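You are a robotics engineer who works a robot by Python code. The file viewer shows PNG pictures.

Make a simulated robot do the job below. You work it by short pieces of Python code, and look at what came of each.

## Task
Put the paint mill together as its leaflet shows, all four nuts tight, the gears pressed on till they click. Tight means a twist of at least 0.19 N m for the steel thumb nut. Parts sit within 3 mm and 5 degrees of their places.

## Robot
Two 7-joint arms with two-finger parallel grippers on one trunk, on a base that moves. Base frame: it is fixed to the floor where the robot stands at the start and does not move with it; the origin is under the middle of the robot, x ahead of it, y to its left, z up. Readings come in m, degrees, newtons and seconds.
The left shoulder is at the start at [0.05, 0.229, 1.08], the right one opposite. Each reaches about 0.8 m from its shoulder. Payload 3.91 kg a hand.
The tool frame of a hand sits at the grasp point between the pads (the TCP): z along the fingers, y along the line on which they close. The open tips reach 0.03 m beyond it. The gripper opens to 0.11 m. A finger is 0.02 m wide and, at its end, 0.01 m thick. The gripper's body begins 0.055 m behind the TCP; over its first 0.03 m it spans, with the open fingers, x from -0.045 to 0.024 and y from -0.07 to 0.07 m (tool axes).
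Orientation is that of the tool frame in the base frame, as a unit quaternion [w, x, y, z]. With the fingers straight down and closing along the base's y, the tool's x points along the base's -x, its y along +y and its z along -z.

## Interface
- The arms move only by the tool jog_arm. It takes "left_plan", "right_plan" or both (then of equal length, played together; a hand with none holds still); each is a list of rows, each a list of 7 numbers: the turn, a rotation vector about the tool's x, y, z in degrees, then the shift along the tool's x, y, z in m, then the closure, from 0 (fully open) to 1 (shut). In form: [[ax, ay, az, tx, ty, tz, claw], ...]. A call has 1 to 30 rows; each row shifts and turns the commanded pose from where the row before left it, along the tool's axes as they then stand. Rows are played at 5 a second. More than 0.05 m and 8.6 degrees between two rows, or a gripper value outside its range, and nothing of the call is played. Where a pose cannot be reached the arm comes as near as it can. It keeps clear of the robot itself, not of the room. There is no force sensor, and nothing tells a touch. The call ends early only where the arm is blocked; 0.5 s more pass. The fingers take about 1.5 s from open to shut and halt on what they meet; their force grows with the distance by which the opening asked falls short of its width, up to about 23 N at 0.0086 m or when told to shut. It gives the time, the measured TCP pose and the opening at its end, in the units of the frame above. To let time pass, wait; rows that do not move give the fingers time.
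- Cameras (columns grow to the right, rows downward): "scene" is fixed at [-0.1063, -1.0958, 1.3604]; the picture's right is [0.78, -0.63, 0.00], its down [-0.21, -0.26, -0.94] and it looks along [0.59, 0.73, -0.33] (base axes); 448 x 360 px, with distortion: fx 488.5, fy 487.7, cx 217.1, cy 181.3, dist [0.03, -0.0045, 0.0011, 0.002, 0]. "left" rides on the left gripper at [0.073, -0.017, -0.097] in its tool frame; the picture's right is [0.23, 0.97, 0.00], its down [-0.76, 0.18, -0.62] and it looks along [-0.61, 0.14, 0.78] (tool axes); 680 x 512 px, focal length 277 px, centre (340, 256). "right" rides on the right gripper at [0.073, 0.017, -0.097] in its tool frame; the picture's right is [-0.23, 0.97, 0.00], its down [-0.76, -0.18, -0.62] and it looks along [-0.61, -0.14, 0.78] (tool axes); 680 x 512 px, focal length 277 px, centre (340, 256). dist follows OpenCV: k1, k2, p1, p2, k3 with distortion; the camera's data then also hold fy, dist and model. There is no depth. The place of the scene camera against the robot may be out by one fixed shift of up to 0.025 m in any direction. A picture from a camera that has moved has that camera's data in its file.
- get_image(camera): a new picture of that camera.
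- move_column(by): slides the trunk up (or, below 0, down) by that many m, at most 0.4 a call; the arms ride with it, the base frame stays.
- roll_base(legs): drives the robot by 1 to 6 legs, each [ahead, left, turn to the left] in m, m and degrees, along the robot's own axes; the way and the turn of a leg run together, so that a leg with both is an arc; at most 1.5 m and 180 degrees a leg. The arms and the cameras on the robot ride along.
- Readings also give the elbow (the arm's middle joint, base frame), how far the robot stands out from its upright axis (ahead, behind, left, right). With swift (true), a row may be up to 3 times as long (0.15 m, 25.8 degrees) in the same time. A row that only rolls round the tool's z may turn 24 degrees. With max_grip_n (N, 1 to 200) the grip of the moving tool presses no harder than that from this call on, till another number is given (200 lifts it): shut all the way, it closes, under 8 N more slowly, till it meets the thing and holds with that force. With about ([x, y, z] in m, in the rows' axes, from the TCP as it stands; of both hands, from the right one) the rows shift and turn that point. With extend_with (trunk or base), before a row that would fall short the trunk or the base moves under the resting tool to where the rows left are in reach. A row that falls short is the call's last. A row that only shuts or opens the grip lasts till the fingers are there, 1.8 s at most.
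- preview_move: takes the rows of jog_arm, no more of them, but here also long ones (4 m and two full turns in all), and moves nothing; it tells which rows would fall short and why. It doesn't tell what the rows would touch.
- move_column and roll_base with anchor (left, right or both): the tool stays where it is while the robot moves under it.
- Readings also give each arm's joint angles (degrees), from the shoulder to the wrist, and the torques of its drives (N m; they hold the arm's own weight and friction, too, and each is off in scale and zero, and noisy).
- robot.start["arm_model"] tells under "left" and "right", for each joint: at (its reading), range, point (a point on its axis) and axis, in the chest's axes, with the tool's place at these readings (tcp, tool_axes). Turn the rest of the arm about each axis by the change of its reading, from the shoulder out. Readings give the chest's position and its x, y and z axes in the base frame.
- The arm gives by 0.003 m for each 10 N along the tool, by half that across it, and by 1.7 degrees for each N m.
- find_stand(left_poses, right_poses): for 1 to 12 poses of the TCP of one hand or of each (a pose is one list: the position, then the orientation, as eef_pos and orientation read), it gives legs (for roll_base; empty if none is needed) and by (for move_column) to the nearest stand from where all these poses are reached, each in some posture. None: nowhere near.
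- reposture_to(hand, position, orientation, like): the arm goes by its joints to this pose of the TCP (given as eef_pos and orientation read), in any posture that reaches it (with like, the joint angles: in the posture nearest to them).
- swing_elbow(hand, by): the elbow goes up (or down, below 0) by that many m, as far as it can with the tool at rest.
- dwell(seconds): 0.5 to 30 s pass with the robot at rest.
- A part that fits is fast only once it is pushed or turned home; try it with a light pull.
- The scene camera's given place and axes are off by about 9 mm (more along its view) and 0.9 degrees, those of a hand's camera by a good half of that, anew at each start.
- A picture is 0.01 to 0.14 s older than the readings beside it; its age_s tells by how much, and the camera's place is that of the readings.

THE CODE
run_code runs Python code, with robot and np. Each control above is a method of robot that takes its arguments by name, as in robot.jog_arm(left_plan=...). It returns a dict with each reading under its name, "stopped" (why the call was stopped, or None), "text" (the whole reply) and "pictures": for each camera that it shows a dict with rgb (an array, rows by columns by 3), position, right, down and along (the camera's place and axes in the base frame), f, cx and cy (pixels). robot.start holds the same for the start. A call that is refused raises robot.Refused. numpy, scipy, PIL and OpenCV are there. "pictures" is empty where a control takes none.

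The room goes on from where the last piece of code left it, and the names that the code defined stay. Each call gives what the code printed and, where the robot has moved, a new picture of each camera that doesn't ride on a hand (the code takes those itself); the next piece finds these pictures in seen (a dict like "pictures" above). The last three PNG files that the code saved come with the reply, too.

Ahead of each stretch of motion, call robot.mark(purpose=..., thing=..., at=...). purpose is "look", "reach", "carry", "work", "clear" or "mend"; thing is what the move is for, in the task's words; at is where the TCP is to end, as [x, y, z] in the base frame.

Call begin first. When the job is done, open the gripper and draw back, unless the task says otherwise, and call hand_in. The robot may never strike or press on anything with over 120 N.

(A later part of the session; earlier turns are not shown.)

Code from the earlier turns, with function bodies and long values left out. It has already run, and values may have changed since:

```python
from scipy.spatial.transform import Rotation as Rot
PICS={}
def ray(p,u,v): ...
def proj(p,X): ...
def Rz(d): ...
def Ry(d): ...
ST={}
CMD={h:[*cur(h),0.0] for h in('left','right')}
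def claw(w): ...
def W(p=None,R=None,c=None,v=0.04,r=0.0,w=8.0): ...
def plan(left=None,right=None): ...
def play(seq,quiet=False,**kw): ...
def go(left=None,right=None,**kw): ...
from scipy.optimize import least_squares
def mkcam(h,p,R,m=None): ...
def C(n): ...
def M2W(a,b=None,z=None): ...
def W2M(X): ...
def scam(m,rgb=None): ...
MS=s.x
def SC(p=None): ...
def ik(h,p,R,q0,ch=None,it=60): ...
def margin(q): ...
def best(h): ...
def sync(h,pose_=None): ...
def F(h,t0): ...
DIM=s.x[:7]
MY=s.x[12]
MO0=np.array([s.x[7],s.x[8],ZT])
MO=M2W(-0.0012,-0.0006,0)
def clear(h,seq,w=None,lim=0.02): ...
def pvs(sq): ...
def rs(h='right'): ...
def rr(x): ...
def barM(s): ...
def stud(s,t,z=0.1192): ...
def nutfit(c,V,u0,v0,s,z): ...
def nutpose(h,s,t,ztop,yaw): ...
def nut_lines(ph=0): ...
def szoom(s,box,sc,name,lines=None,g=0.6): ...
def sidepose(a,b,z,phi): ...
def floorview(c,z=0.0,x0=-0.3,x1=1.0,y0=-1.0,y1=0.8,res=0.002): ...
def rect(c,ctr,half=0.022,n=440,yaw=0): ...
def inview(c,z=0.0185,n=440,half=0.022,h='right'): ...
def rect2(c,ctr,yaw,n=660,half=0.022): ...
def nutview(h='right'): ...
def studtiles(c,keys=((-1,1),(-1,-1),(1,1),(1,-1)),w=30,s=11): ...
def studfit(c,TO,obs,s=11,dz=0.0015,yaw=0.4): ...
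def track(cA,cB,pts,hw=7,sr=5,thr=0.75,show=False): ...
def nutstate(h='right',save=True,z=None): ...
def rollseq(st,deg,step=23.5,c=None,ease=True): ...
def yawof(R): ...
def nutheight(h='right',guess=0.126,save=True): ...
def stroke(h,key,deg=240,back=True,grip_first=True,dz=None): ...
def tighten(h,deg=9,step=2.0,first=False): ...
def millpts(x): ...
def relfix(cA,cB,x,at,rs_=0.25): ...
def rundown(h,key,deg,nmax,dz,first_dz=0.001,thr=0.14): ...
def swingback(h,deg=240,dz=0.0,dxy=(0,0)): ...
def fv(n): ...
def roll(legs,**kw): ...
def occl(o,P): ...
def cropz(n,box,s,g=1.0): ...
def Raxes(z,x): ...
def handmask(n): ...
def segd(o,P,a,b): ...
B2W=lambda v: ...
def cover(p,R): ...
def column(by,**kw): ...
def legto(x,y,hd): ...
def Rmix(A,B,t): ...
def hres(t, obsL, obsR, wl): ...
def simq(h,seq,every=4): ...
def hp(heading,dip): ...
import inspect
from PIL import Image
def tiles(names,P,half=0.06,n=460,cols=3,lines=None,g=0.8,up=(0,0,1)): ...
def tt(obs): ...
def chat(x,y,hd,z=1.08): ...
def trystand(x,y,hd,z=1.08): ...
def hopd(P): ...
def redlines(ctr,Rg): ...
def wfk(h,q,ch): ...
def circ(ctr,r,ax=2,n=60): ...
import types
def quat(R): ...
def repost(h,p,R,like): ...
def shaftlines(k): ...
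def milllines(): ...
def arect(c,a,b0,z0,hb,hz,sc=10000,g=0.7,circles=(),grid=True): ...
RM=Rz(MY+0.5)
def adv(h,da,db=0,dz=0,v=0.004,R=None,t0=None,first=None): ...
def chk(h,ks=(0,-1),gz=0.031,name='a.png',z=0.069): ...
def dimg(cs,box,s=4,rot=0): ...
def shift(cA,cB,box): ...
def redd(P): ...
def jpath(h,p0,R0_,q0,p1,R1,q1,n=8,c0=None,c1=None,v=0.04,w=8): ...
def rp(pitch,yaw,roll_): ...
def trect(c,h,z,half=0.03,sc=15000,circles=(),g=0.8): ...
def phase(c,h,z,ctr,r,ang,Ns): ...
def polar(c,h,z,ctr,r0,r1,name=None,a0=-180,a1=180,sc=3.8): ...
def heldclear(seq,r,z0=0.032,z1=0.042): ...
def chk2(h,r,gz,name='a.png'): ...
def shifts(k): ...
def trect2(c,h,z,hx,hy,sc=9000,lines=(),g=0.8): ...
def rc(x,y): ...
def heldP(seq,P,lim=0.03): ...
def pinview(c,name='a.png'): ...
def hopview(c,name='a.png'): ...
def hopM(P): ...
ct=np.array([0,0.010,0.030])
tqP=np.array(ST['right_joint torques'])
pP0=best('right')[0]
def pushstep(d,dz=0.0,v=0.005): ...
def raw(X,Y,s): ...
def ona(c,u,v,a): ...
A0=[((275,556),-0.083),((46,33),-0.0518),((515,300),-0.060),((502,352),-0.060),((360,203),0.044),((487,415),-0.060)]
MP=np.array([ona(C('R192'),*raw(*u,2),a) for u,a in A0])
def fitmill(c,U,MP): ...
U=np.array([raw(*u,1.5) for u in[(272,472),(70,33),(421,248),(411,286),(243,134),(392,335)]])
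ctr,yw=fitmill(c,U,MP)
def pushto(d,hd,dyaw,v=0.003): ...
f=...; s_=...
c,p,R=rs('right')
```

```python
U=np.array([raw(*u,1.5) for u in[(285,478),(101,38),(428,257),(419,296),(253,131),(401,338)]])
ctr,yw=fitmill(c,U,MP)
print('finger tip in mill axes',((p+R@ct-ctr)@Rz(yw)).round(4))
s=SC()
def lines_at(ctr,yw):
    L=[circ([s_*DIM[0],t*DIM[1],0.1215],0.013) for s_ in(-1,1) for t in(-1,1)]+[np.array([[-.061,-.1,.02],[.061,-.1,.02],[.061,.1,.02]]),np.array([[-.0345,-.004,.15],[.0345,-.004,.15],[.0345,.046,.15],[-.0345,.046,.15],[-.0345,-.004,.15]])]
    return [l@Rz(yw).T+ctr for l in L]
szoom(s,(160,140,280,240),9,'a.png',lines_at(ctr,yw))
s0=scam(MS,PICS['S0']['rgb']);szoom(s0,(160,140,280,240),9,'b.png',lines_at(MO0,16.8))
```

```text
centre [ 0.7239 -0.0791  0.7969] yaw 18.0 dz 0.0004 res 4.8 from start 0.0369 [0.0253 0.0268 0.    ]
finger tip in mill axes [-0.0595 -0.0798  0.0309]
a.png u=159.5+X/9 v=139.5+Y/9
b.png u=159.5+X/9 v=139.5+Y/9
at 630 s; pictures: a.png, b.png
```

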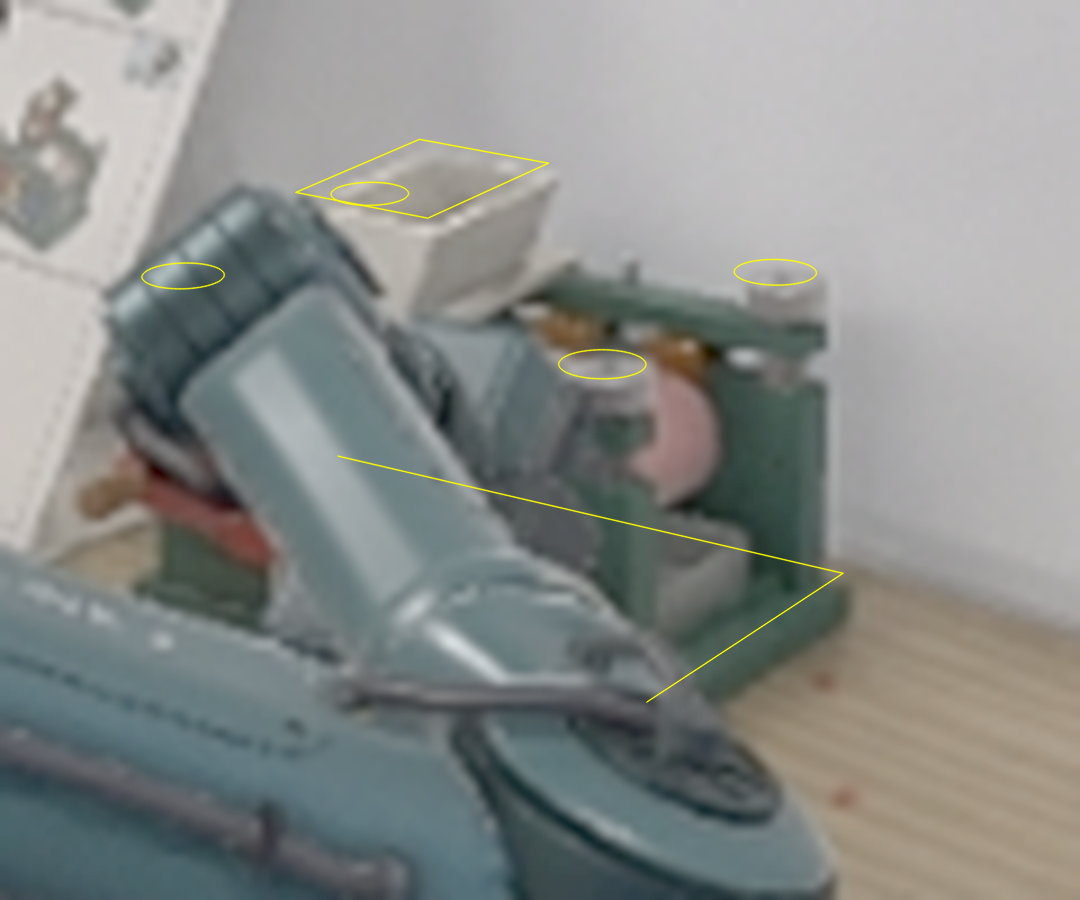

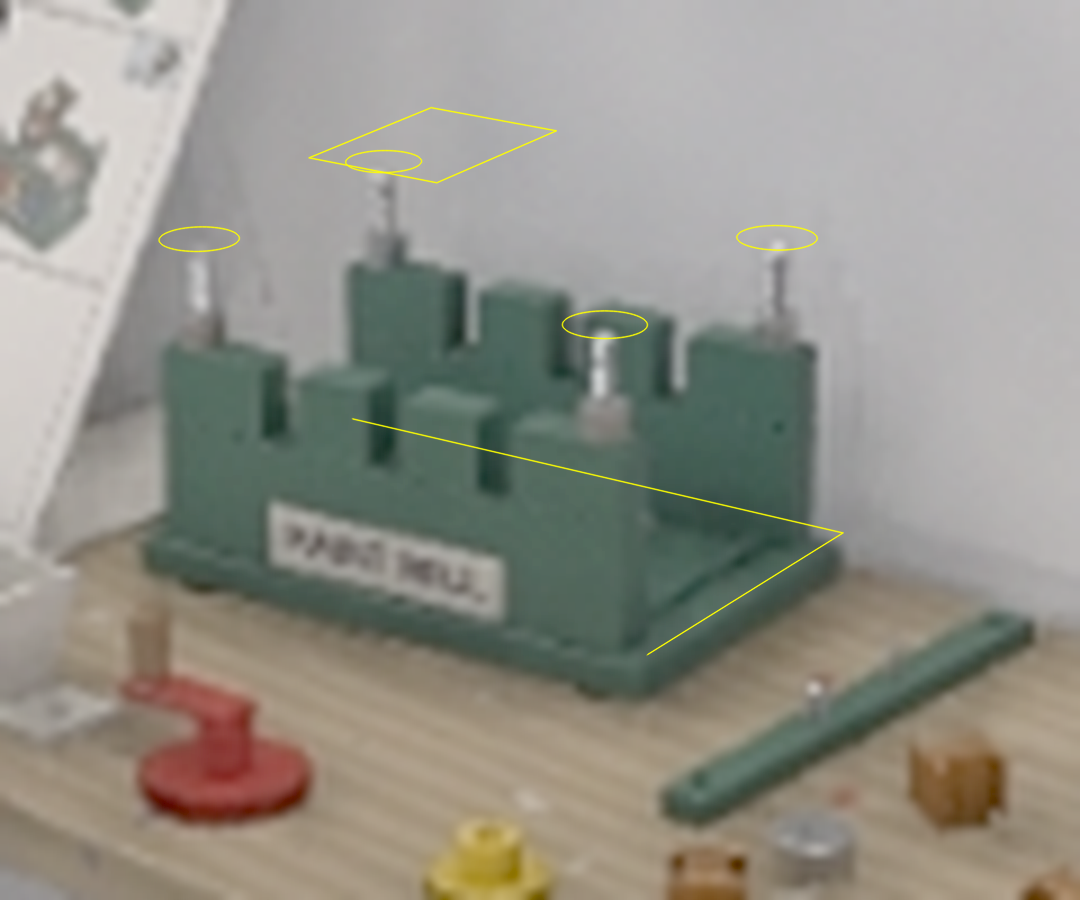

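```python
MO_push,MY_push=MO.copy(),MY
MO=ctr.copy();MY=yw
p0,R0c,_=CMD['right'];back=-(Rz(MY)@[1,0,0])
RE=Rz(48)@Ry(22)@hp(0,0)@Rz(-50);pE=np.array([0.47,-0.30,0.93])
wR=[W(p0+0.035*back+[0,-0.004,0.003],v=0.015,r=0.015),W(pE,RE,claw(0.08),v=0.04)]
sq=plan(right=wR);clear('right',sq['right'][1:],lim=0.03);simq('right',sq['right'],3);ok=pvs(sq)
t=mkcam('right',pE,RE);print(proj(t,M2W(np.array([[-.06,.1,0],[-.06,-.1,0],[0,.02,.15],[-.117,.072,.068],[.06,-.1,.12]]))).round())
```

```text
right 8 {'finger/table': (0.0184, 0), 'finger/frame': (0.0213, 0), 'finger/roller': (0.0293, 0), 'finger/bluM': (0.0194, 0)}
right [  59.   35.  -71.  108. -152.   75.  -33.] [ 0.34 -0.54  0.95] 
right [  53.   47.  -67.  124. -150.   70.  -28.] [ 0.29 -0.6   0.95] 
right [  38.   80.  -56.  143. -146.   34.  -15.] [ 0.15 -0.67  1.03] 
right [  42.   99.  -68.  147. -178.    8.   22.] [ 0.09 -0.67  1.11] 
right hand would fall short: row 8, 9 (row 8: joint 4 at its end (1 is at the shoulder); short by 0.018 m and 3.0 degrees; the last pose is in reach with the trunk moved by 0.05 m; with extend_with the robot looks for a place from which the rows are in reach)
[[293.  60.]
 [377. 183.]
 [434.   2.]
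 [298.  25.]
 [482. 108.]]
at 630 s; pictures: scene
```

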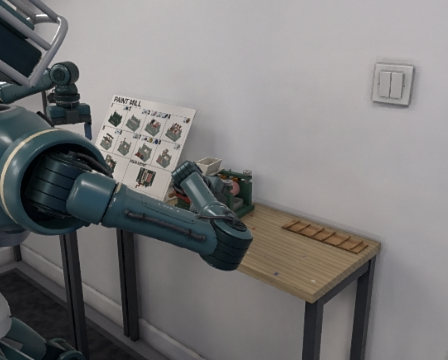

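```python
KP=M2W(np.array([[-.06,.1,0],[-.06,-.1,0],[0,.02,.155],[-.117,.072,.068],[.06,-.1,.125],[-.052,.078,.125]]))
res=[]
for pE in([0.52,-0.30,0.93],[0.53,-0.34,0.94],[0.50,-0.27,0.95],[0.54,-0.31,0.96]):
  for hd in(25,40,55):
    for dip in(20,30,40):
      for ro in(-90,-65,-40):
        RE=Rz(hd)@Ry(dip)@hp(0,0)@Rz(ro);u=proj(mkcam('right',np.array(pE),RE),KP)
        if u[:,0].min()>25 and u[:,0].max()<655 and u[:,1].min()>15 and u[:,1].max()<215:
            q,e=ik('right',np.array(pE),RE,ST['right_joint angles'])
            if e<1e-3: res.append((round(float(min(margin(q),abs(q[5])-15)),1),pE,hd,dip,ro,q.round()))
res.sort(key=lambda r:-r[0])
for r_ in res[:8]: print(r_)
```

```text
at 630 s; pictures: none, as the robot has not moved
```

```python
res=[]
for pE in([0.50,-0.25,0.93],[0.52,-0.22,0.95],[0.53,-0.30,0.94],[0.50,-0.20,0.93],[0.55,-0.28,0.96],[0.48,-0.22,0.97]):
  for hd in(30,45,60,75,90):
    for dip in(10,20,30,40,50):
      for ro in(-110,-90,-65,-40):
        RE=Rz(hd)@Ry(dip)@hp(0,0)@Rz(ro);u=proj(mkcam('right',np.array(pE),RE),KP)
        if u[:,0].min()>25 and u[:,0].max()<655 and u[:,1].min()>10 and u[:,1].max()<230:
            q,e=ik('right',np.array(pE),RE,ST['right_joint angles'])
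            ang=np.degrees(Rot.from_matrix(RE@R0c.T).magnitude())
            if e<1e-3: res.append((round(float(min(margin(q),abs(q[5])-15)),1),pE,hd,dip,ro,q.round(),round(ang)))
res.sort(key=lambda r:-r[0]+0.2*r[-1])
for r_ in res[:10]: print(r_)
```

```text
(12.2, [0.53, -0.3, 0.94], 60, 30, -90, array([  59.,   86.,  -68.,  130.,  -74.,   27., -117.]), 47)
(3.2, [0.52, -0.22, 0.95], 45, 40, -90, array([  62.,   64.,  -61.,  141., -124.,   59.,  -52.]), 30)
(0.8, [0.52, -0.22, 0.95], 45, 30, -90, array([  56.,   68.,  -63.,  143., -137.,   47.,  -47.]), 33)
(1.2, [0.53, -0.3, 0.94], 60, 20, -65, array([  47.,   88.,  -63.,  130.,  -47.,   16., -123.]), 46)
(-2.2, [0.5, -0.25, 0.93], 45, 30, -90, array([  51.,   79.,  -64.,  146., -141.,   37.,  -46.]), 33)
(1.5, [0.53, -0.3, 0.94], 60, 20, -40, array([ 38.,  88., -53., 130., -48.,  16., -97.]), 53)
(0.9, [0.53, -0.3, 0.94], 60, 20, -90, array([  56.,   88.,  -72.,  130.,  -46.,   16., -149.]), 51)
(-4.0, [0.5, -0.25, 0.93], 45, 20, -90, array([  41.,   81.,  -63.,  146., -168.,   26.,  -29.]), 39)
(-7.6, [0.48, -0.22, 0.97], 45, 30, -65, array([  49.,   70.,  -51.,  152., -135.,   54.,  -20.]), 30)
(-7.6, [0.48, -0.22, 0.97], 45, 30, -90, array([  57.,   71.,  -60.,  152., -136.,   51.,  -42.]), 33)
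at 630 s; pictures: none, as the robot has not moved
```

```python
RE=Rz(59)@Ry(33)@hp(0,0)@Rz(-90);pE=np.array([0.535,-0.30,0.94])
print(proj(mkcam('right',pE,RE),KP).round())
wR=[W(p0+0.035*back+[0,-0.004,0.003],v=0.015,r=0.015),W(pE,RE,claw(0.08),v=0.035)]
sq=plan(right=wR);clear('right',sq['right'][1:],lim=0.03);simq('right',sq['right'],3)
if pvs(sq):
    robot.mark(purpose='clear',thing='paint mill frame',at=list(map(float,pE)))
    play(sq)
c,p,R=rs('right');print(c['name']);Image.fromarray(c['rgb']).resize((1360,1024),Image.BICUBIC).rotate(90,expand=True).save('r.png')
a,TC=tiles([c],M2W(-0.02,0,0.075),0.13,n=1100,cols=1);Image.fromarray(a).save('a.png')
```

```text
[[363.  32.]
 [333. 196.]
 [495. 111.]
 [392.   1.]
 [455. 222.]
 [470.  30.]]
right 9 {'finger/table': (0.0182, 0), 'finger/frame': (0.0193, 0), 'finger/roller': (0.0283, 0), 'finger/bluM': (0.0176, 0)}
right [  59.   35.  -71.  108. -152.   75.  -33.] [ 0.34 -0.54  0.95] 
right [  57.   44.  -69.  120. -149.   71.  -35.] [ 0.31 -0.59  0.96] 
right [  57.   68.  -66.  130. -127.   45.  -59.] [ 0.22 -0.66  1.01] 
right [  60.   85.  -66.  130.  -80.   31. -110.] [ 0.15 -0.68  1.06] 
every row is in reach
right t 632.3 n 10 pos [0.5374, -0.3014, 0.9366] err mm [ 2.4 -1.4 -3.4] deg [ 0.3 -0.1  0.2] w 0.0799 q [58.3, 84.3, -65.4, 129.3, -78.4, 31.0, -111.9] tq [6.56, 3.75, 5.97, 0.84, 0.17, -0.75, -0.05]
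R197
at 632 s; pictures: scene, r.png, a.png
```

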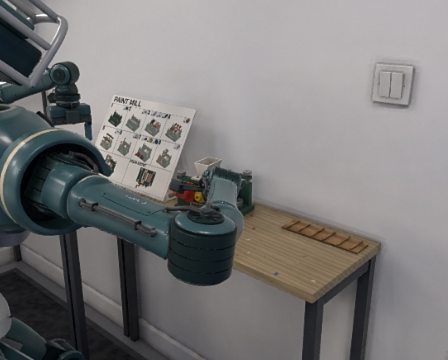

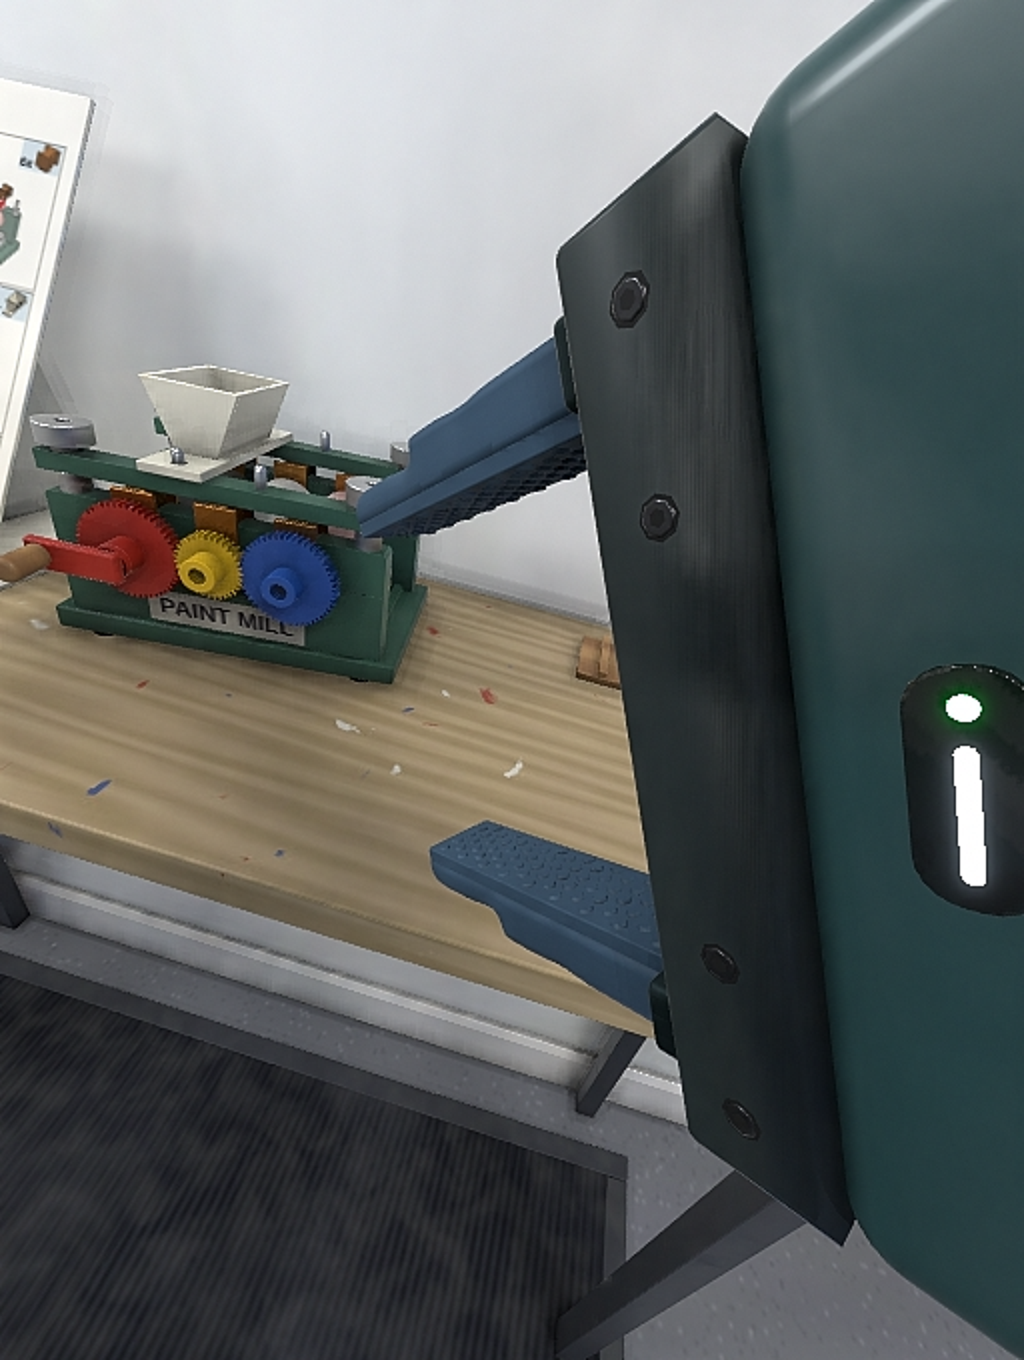

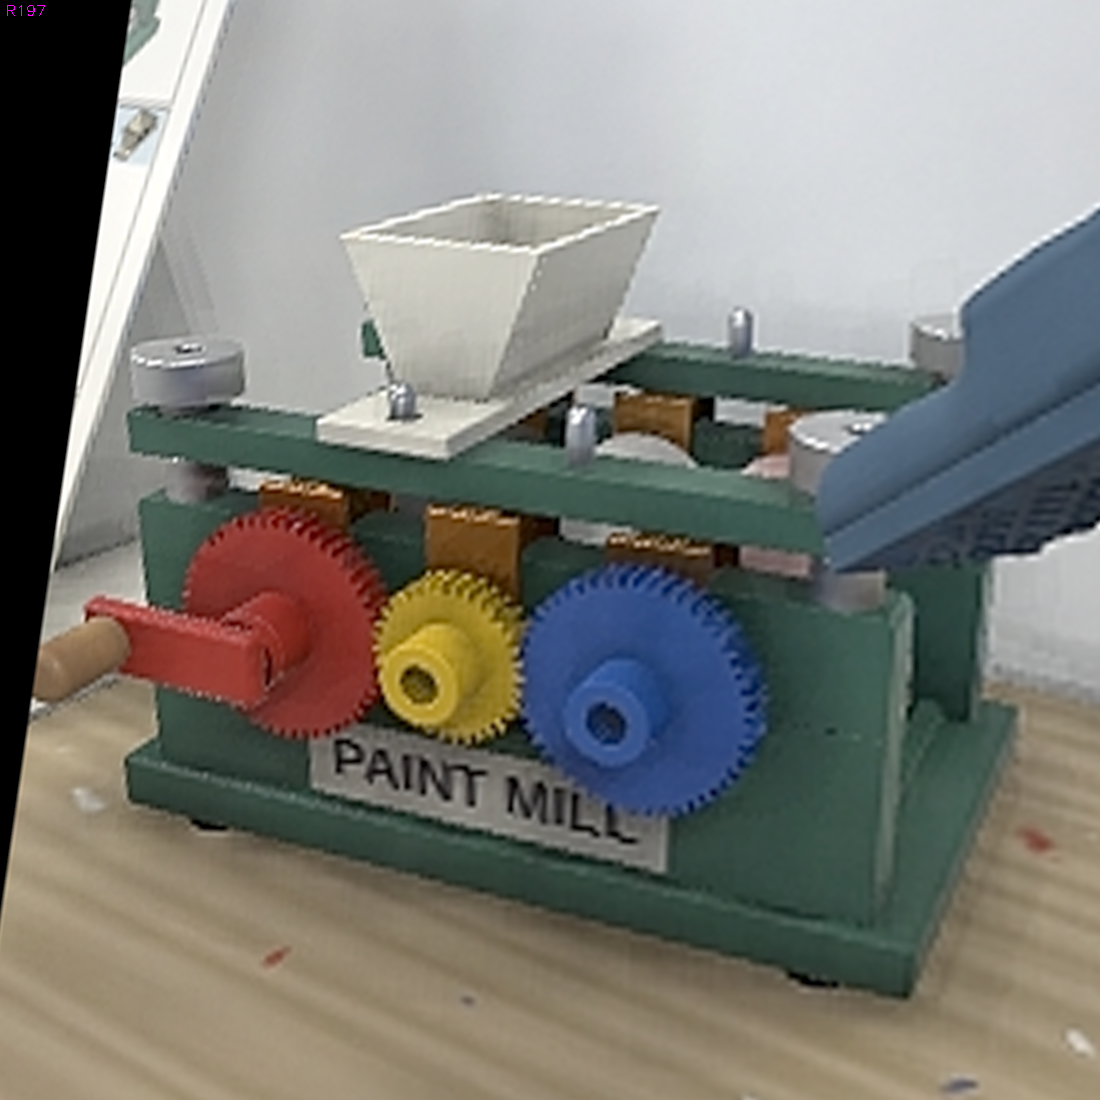

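```python
L=[M2W(circ([s_*DIM[0],t*DIM[1],0.1215],0.013)) for s_ in(-1,1) for t in(-1,1)]+[M2W(np.array([[-.0345,-.004,.15],[.0345,-.004,.15],[.0345,.046,.15],[-.0345,.046,.15],[-.0345,-.004,.15]])),M2W(np.array([[-.060,-.089,.1078],[-.060,.089,.1078]]))]
L+=[M2W(circ([-0.071,k*0.042,0.0685],r,0)) for k,r in((1,.026),(0,.018),(-1,.026))]+[M2W(circ([-0.083,k*0.042,0.0685],.0085,0)) for k in(0,-1)]
a,TC=tiles([c],M2W(-0.02,0,0.075),0.13,n=1100,cols=1,lines=L);Image.fromarray(a).save('a.png')
print(np.linalg.norm((MO-MO0)[:2]),MY,ST['left_gripper_width'],ST['right_gripper_width'],W2M(ST['left_eef_pos']),W2M(ST['right_eef_pos']))
```

```text
0.03686251124784941 17.50796887040376 0.0834 0.0799 [-0.1964  0.355   0.2029] [-0.2447 -0.1559  0.1397]
at 632 s; pictures: a.png
```

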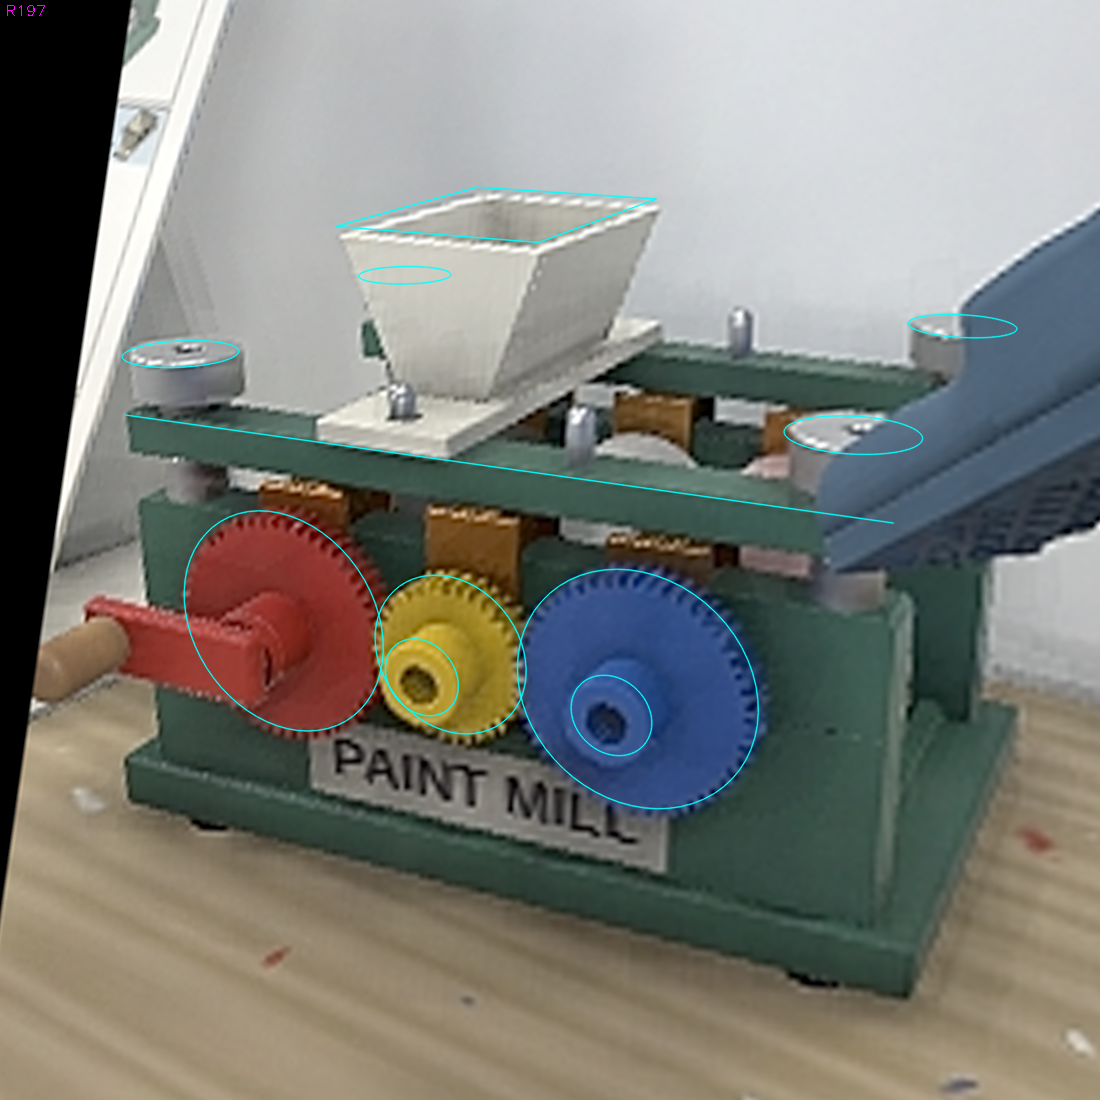

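Request:
hand_in()

```text
Handed in.
```

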